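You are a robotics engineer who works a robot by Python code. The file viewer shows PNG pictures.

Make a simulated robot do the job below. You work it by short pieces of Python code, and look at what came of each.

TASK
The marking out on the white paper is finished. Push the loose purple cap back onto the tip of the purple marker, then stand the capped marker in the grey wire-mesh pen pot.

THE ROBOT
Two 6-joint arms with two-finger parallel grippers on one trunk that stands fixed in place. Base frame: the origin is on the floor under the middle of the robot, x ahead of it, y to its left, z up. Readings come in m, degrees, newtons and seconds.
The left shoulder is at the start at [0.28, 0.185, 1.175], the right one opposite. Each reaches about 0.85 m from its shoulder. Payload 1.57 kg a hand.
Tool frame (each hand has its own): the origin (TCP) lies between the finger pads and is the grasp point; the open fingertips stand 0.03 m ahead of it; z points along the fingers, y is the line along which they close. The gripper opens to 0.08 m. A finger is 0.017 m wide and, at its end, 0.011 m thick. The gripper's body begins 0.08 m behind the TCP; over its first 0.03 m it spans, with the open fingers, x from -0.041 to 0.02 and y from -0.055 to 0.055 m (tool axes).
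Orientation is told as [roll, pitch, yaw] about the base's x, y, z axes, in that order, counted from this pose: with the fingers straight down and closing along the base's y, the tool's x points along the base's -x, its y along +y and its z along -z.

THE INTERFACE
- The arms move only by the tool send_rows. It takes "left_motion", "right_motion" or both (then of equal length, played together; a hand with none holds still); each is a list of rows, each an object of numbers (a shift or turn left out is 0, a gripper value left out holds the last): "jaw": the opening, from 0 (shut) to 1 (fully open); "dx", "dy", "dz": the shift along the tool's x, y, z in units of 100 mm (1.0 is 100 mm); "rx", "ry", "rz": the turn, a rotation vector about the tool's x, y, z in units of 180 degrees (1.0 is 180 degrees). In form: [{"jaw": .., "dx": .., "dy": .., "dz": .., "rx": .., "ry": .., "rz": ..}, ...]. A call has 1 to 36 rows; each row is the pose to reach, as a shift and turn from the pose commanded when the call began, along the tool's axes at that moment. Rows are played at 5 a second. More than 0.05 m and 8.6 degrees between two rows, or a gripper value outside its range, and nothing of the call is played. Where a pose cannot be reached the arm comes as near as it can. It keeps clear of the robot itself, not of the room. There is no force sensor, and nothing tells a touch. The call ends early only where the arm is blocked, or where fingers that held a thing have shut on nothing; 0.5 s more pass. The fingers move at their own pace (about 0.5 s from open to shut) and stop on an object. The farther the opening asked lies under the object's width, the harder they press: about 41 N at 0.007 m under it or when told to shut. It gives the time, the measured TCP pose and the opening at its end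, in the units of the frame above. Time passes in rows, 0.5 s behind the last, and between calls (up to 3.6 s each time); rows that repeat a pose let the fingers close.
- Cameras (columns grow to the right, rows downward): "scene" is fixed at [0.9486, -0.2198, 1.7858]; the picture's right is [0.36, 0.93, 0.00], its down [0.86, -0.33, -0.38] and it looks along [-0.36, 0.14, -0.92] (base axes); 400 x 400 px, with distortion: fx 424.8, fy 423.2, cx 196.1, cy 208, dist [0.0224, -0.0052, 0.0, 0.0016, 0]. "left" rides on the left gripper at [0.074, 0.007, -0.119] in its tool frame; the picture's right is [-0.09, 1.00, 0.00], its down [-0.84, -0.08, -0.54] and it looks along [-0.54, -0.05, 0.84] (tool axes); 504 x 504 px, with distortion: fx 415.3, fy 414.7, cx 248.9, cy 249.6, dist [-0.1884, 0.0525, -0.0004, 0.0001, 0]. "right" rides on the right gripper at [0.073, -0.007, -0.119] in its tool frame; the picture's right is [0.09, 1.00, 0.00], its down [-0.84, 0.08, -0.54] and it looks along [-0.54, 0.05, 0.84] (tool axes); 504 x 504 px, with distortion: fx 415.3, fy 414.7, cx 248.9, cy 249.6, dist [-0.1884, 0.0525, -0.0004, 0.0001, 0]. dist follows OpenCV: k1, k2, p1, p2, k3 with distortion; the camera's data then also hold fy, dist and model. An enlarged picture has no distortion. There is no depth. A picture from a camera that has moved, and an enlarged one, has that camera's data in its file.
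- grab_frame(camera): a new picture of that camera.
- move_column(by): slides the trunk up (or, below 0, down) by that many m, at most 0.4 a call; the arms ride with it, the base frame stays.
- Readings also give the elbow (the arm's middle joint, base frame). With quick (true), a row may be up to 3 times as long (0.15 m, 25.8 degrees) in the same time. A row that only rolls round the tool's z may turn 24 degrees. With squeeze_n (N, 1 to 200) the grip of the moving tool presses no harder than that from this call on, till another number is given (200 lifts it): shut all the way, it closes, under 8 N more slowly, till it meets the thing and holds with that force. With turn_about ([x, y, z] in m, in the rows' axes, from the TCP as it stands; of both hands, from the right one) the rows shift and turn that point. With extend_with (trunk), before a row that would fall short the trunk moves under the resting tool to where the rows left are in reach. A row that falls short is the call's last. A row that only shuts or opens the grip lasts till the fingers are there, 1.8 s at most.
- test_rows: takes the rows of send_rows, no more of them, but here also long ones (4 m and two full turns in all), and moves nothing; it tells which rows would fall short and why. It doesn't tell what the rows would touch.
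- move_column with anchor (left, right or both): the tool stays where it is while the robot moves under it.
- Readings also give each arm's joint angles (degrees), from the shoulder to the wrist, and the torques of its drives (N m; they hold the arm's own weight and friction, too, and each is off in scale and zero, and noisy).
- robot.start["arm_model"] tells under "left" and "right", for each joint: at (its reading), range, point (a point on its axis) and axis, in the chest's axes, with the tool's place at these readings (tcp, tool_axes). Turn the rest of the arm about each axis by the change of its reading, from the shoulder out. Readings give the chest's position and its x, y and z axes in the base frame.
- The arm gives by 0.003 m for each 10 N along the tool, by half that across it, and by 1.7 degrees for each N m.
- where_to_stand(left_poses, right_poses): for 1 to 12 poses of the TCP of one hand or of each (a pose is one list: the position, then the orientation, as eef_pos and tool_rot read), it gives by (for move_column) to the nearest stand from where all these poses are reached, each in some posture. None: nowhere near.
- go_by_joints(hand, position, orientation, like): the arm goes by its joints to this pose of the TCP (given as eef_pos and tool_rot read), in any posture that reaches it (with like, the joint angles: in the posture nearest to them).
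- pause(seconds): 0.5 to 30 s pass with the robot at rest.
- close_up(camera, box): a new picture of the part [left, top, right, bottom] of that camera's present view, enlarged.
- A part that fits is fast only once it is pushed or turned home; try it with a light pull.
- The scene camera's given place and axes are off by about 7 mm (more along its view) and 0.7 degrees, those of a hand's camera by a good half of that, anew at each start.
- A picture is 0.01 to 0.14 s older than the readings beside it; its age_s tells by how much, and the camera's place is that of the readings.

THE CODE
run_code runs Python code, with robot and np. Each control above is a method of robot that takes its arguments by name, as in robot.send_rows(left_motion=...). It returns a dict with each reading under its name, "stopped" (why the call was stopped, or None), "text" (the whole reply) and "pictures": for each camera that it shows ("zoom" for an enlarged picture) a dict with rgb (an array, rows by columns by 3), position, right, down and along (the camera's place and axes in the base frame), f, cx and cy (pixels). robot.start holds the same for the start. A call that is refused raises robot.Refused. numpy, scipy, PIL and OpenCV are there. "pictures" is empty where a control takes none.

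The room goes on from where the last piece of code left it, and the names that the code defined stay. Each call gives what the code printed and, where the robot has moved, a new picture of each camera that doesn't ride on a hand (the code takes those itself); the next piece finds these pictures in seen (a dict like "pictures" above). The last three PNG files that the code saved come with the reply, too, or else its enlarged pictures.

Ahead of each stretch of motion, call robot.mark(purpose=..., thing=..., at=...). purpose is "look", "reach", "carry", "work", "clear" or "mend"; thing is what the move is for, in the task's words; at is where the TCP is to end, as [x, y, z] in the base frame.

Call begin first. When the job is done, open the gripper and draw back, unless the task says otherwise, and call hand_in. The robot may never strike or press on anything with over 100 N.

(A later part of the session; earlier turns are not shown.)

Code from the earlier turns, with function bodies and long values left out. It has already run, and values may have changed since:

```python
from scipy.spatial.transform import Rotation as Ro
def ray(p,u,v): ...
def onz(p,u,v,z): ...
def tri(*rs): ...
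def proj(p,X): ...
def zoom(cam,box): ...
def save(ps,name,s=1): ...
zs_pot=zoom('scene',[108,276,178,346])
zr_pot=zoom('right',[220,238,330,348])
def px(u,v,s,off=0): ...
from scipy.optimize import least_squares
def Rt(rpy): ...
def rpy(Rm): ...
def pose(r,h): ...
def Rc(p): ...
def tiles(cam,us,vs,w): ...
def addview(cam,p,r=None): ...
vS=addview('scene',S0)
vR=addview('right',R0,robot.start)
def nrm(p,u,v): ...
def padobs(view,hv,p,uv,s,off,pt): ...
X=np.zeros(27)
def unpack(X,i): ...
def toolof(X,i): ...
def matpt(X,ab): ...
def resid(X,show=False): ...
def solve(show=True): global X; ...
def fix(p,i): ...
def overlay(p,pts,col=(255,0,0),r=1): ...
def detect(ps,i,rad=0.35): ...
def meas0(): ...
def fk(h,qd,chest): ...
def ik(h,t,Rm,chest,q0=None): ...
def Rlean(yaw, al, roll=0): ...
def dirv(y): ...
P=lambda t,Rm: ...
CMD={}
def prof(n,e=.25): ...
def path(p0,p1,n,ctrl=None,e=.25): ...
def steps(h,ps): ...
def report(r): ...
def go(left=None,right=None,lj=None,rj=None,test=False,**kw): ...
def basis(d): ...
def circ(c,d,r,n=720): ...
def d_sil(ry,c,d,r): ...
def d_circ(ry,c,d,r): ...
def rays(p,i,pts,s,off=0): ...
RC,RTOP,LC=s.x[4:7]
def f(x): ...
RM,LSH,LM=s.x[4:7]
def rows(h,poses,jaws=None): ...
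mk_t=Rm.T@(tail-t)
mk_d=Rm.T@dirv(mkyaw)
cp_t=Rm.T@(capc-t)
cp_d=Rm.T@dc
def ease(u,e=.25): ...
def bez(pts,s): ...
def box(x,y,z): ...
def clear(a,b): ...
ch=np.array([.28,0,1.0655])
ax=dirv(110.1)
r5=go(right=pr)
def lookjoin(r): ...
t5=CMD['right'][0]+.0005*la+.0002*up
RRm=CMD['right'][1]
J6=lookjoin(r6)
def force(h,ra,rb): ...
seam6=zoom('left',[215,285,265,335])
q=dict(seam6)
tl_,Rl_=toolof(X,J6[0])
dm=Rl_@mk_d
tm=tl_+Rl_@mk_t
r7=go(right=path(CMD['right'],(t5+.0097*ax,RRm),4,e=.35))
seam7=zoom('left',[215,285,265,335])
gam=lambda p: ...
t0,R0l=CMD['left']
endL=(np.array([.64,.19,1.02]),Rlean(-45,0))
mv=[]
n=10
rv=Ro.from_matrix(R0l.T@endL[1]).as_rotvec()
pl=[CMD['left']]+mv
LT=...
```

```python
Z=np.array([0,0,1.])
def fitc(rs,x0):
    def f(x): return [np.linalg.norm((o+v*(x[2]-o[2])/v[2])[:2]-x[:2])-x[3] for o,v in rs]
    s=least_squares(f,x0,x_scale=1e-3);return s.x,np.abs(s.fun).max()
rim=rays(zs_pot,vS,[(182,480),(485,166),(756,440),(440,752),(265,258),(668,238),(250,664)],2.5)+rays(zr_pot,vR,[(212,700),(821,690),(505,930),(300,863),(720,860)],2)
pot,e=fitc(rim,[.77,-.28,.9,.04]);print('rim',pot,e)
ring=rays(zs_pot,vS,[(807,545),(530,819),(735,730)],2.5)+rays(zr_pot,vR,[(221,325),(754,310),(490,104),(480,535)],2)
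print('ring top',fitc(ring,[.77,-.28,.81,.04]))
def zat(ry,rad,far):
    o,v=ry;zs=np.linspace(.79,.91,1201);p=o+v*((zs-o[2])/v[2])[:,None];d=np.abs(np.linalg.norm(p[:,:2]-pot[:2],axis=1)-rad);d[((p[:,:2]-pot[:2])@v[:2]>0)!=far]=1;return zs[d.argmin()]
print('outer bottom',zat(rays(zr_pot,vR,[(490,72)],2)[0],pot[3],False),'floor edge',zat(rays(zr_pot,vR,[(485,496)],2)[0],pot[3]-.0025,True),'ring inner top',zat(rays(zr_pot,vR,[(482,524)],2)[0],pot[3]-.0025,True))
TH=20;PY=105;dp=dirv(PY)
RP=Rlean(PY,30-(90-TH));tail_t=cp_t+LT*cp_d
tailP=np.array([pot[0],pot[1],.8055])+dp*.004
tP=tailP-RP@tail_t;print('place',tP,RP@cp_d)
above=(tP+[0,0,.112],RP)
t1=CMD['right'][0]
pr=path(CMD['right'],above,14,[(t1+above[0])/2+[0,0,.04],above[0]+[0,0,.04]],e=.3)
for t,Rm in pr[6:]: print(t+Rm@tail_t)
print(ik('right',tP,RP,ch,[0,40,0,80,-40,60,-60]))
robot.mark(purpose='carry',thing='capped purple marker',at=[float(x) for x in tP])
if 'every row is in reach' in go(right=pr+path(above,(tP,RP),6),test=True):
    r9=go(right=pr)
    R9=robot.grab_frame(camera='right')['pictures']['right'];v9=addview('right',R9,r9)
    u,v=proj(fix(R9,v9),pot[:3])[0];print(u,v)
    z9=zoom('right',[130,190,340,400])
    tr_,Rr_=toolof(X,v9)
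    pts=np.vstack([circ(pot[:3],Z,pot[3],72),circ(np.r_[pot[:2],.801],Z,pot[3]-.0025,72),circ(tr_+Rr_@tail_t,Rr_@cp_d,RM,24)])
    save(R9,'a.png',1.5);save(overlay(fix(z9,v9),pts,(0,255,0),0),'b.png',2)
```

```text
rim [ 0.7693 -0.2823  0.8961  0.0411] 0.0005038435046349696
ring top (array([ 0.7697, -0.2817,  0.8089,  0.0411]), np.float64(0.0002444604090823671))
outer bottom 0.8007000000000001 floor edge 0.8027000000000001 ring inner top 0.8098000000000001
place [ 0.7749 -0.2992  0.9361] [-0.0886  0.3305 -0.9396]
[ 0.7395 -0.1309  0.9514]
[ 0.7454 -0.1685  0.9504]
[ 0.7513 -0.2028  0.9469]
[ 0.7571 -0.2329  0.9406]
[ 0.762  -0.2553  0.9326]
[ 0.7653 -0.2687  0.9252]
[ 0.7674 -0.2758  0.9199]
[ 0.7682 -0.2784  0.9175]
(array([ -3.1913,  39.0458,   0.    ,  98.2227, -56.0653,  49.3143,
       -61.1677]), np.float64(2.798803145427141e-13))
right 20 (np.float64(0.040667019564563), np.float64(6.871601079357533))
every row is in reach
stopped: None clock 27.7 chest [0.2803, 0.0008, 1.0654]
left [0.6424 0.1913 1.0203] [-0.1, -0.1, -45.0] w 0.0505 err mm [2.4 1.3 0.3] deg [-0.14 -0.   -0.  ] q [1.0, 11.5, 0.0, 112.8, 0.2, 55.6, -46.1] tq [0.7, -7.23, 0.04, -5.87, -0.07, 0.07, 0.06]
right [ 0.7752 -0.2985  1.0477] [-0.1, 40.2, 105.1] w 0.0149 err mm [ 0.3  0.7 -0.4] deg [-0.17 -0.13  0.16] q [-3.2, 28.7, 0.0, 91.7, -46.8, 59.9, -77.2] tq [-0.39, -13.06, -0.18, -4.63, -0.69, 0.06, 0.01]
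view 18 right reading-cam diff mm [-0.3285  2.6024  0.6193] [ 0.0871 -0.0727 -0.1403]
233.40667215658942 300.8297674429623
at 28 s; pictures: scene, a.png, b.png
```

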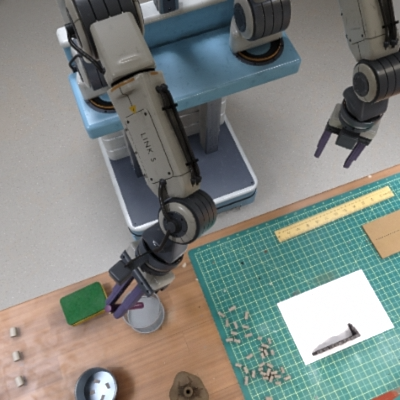

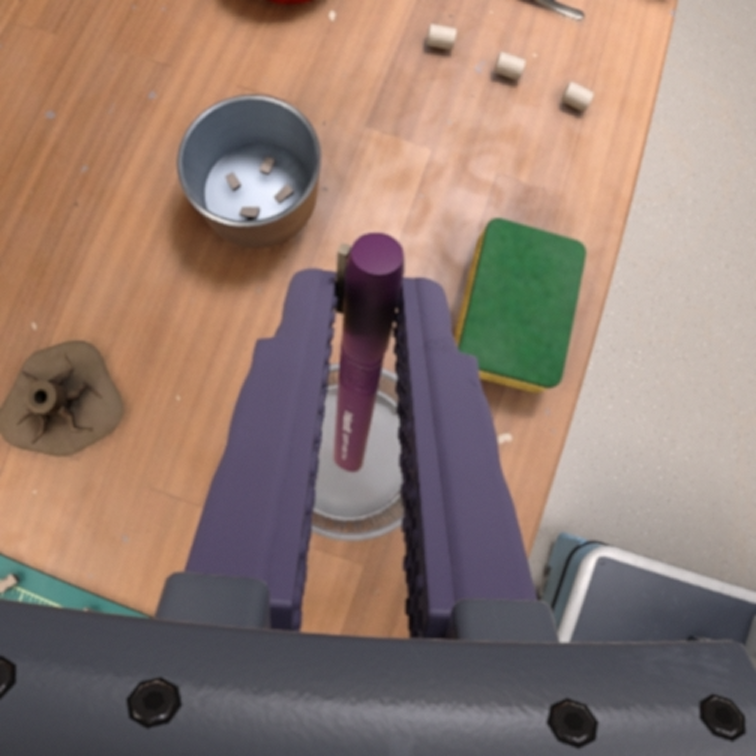

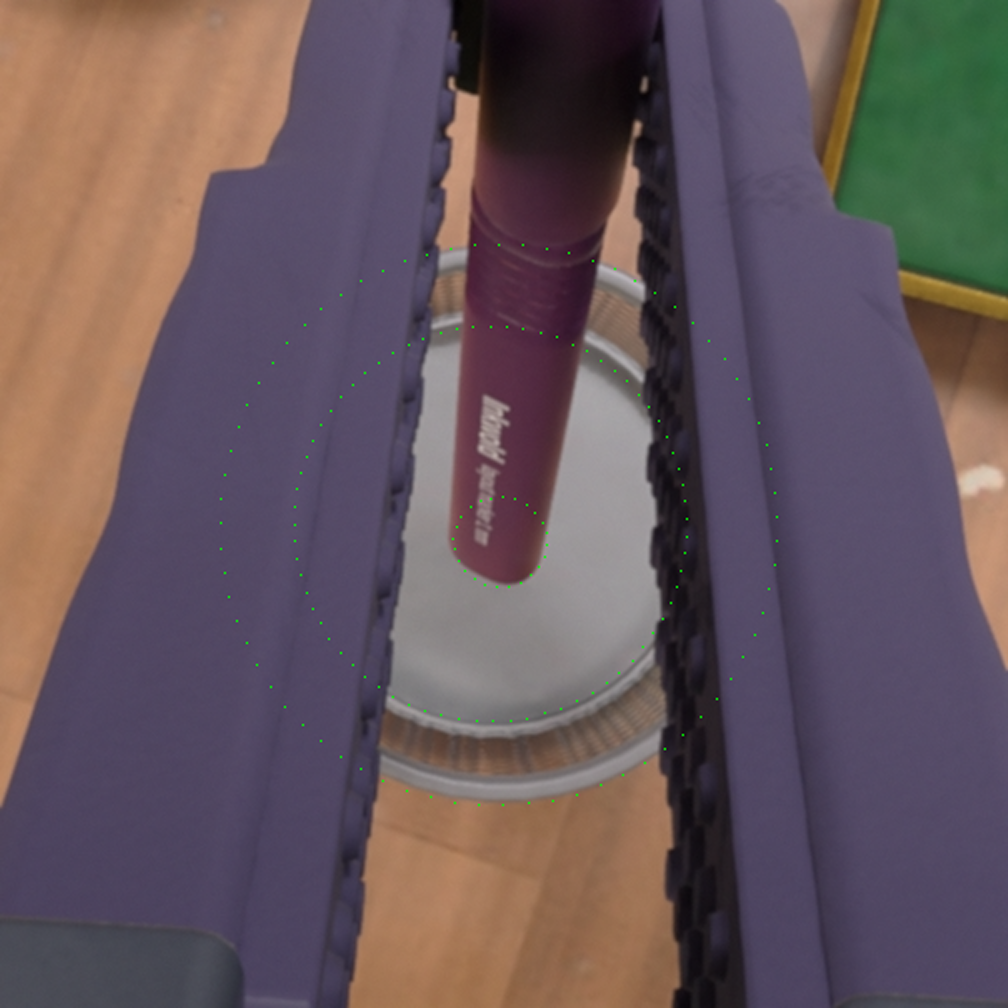

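```python
tP2=tP-dp*.001
robot.mark(purpose='carry',thing='capped purple marker',at=[float(x) for x in tP2])
r10=go(right=path(CMD['right'],(tP2,RP),8,e=.45))
print(force('right',r9,r10))
R10=robot.grab_frame(camera='right')['pictures']['right'];v10=addview('right',R10,r10)
tr_,Rr_=toolof(X,v10);print('tail',tr_+Rr_@tail_t)
pts=np.vstack([circ(pot[:3],Z,pot[3],72),circ(tr_+Rr_@tail_t,Rr_@cp_d,RM,24)])
save(overlay(fix(zoom('right',[110,140,370,400]),v10),pts,(0,255,0),0),'a.png',2)
save(overlay(fix(zoom('scene',[98,266,188,356]),vS),pts,(0,255,0),0),'b.png',2)
```

```text
stopped: None clock 29.7 chest [0.2801, 0.0009, 1.0656]
left [0.6422 0.1914 1.0204] [-0.1, -0.1, -45.0] w 0.0505 err mm [2.2 1.4 0.4] deg [-0.14 -0.   -0.  ] q [1.0, 11.5, 0.0, 112.9, 0.2, 55.6, -46.1] tq [0.55, -6.9, 0.0, -5.68, -0.07, -0.02, 0.08]
right [ 0.7764 -0.3001  0.9379] [-0.3, 40.4, 104.8] w 0.0149 err mm [1.2 0.1 1.8] deg [-0.33 -0.32 -0.01] q [-3.3, 39.0, 0.0, 98.2, -56.6, 49.5, -60.7] tq [-0.51, -11.78, -0.17, -1.9, 0.38, -0.21, 0.04]
[ 3.5593 -3.9648 -1.8684]
view 19 right reading-cam diff mm [0.6587 0.6704 0.0625] [-0.092  -0.0299 -0.0041]
tail [ 0.7701 -0.2806  0.8071]
at 30 s; pictures: scene, a.png, b.png
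```

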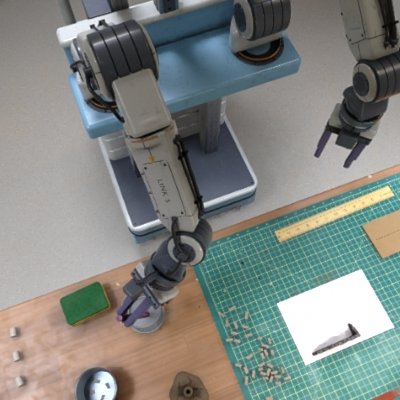

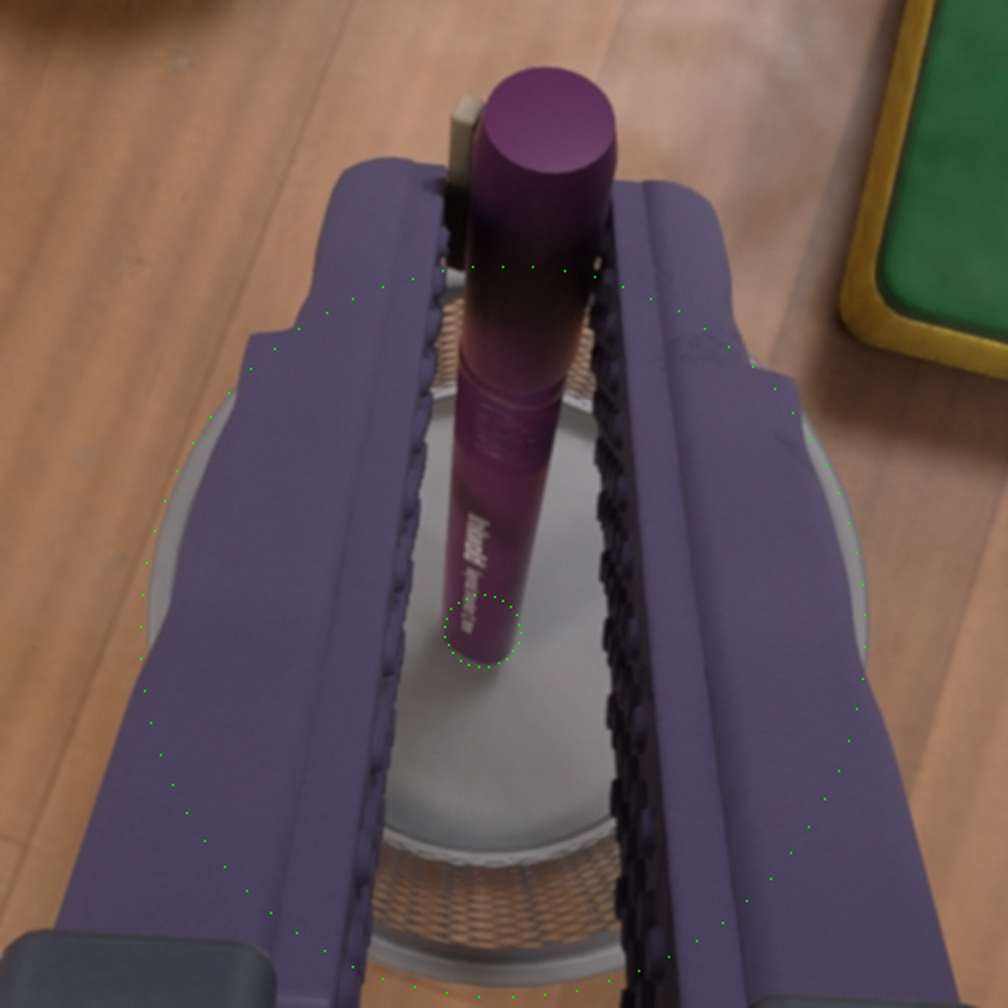

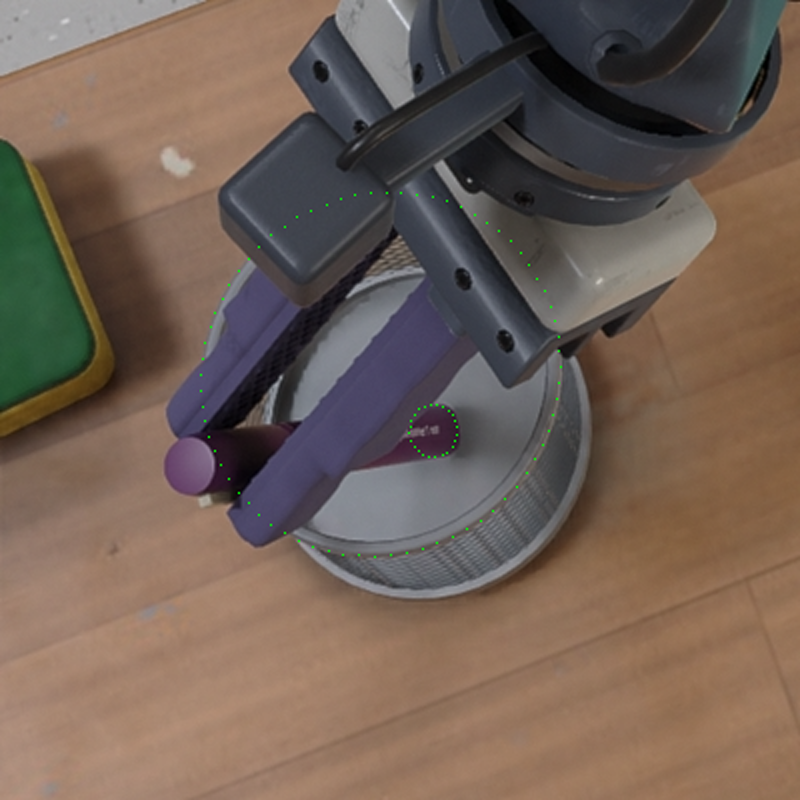

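```python
t0=CMD['right'][0]
endR=t0-RP[:,2]*.10+[-.03,0,.04]
pr=[CMD['right']]*2+path(CMD['right'],(endR,RP),7,[t0-RP[:,2]*.07],e=.4)
robot.mark(purpose='clear',thing='capped purple marker',at=[float(x) for x in endR])
if 'every row is in reach' in go(right=pr,test=True):
    r11=go(right=pr,rj=[.05]*len(pr))
    R11=robot.grab_frame(camera='right')['pictures']['right'];v11=addview('right',R11,r11)
    L11=robot.grab_frame(camera='left')['pictures']['left']
    save([R11,L11],'a.png',1.5)
    zs11=zoom('scene',[108,276,178,346]);save(overlay(fix(zs11,vS),circ(pot[:3],Z,pot[3],72),(0,255,0),0),'b.png',2)
    u,v=proj(fix(R11,v11),pot[:3])[0];zr11=zoom('right',[int(u-90),max(0,int(v-110)),int(u+90),max(0,int(v-110))+180]);save(zr11,'c.png',2)
```

```text
right 9 (np.float64(0.03132063649534728), np.float64(2.095055968034038e-17))
every row is in reach
stopped: None clock 32.2 chest [0.2803, 0.0008, 1.0654]
left [0.6423 0.1913 1.0203] [-0.1, 0.0, -45.0] w 0.0505 err mm [2.3 1.3 0.3] deg [-0.07  0.07 -0.  ] q [1.0, 11.5, 0.0, 112.8, 0.2, 55.6, -46.1] tq [0.63, -7.61, -0.04, -5.67, -0.06, -0.01, 0.06]
right [ 0.7284 -0.2382  1.0514] [-0.2, 39.8, 104.9] w 0.0498 err mm [-0.1 -0.1 -1.3] deg [ 0.23 -0.1   0.03] q [-11.8, 22.4, 0.0, 101.1, -45.9, 62.9, -69.1] tq [-0.33, -12.2, -0.17, -4.75, -0.5, 0.33, -0.08]
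view 20 right reading-cam diff mm [-2.7061  1.7207  0.072 ] [-0.018   0.0323  0.1264]
at 32 s; pictures: scene, a.png, b.png, c.png
```

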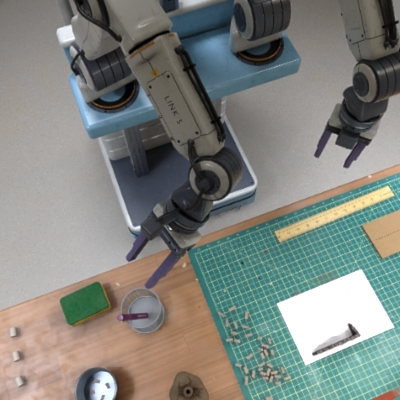

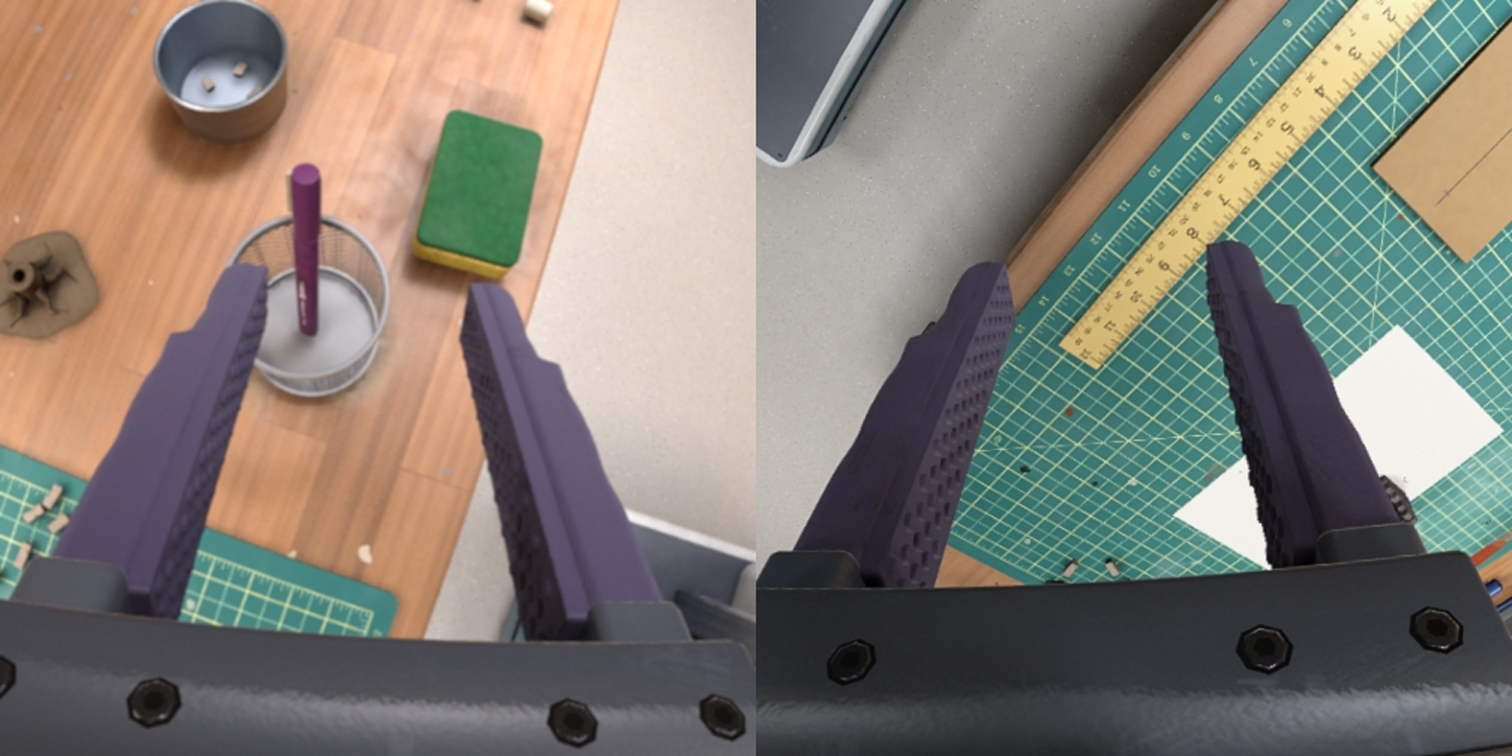

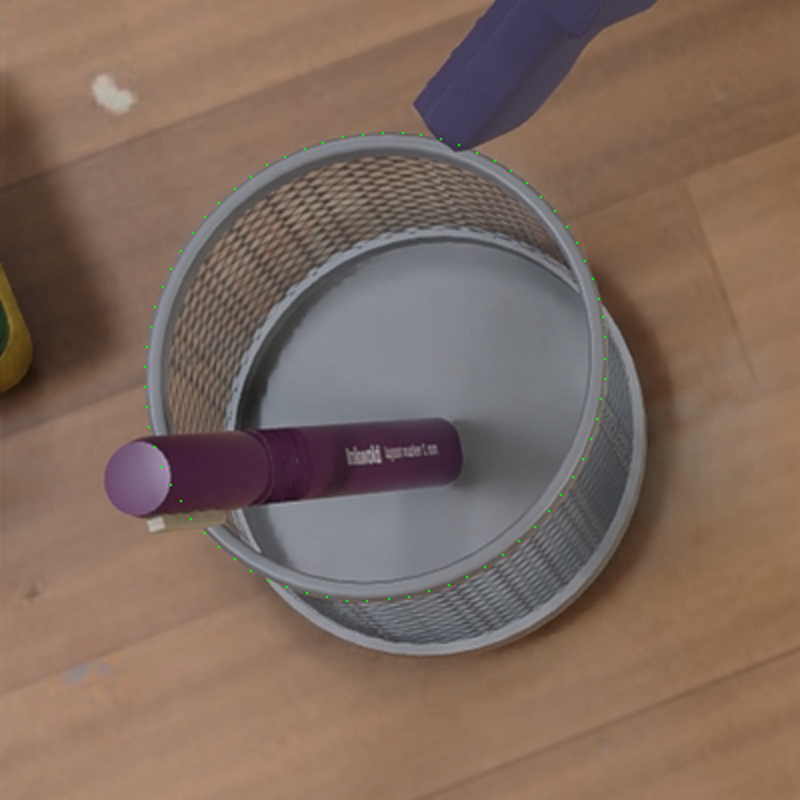

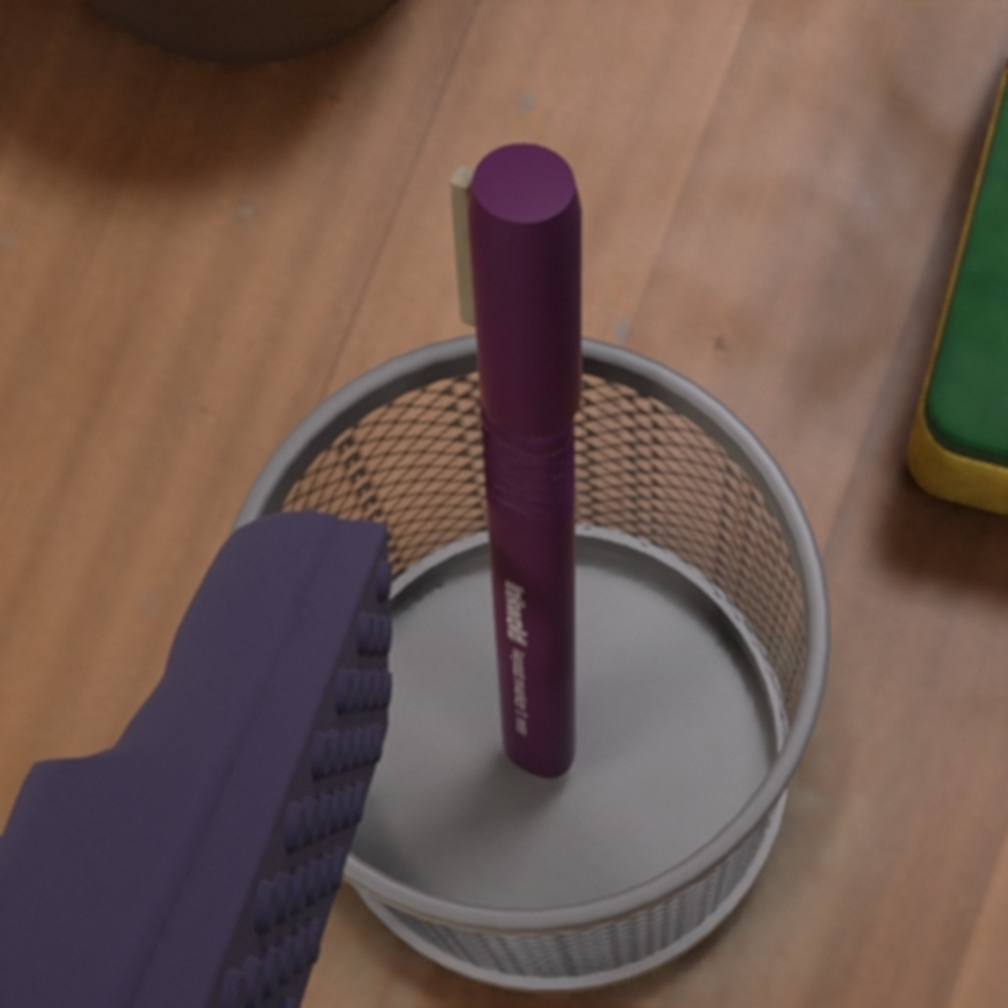

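Request:
hand_in()

```text
Handed in.
```

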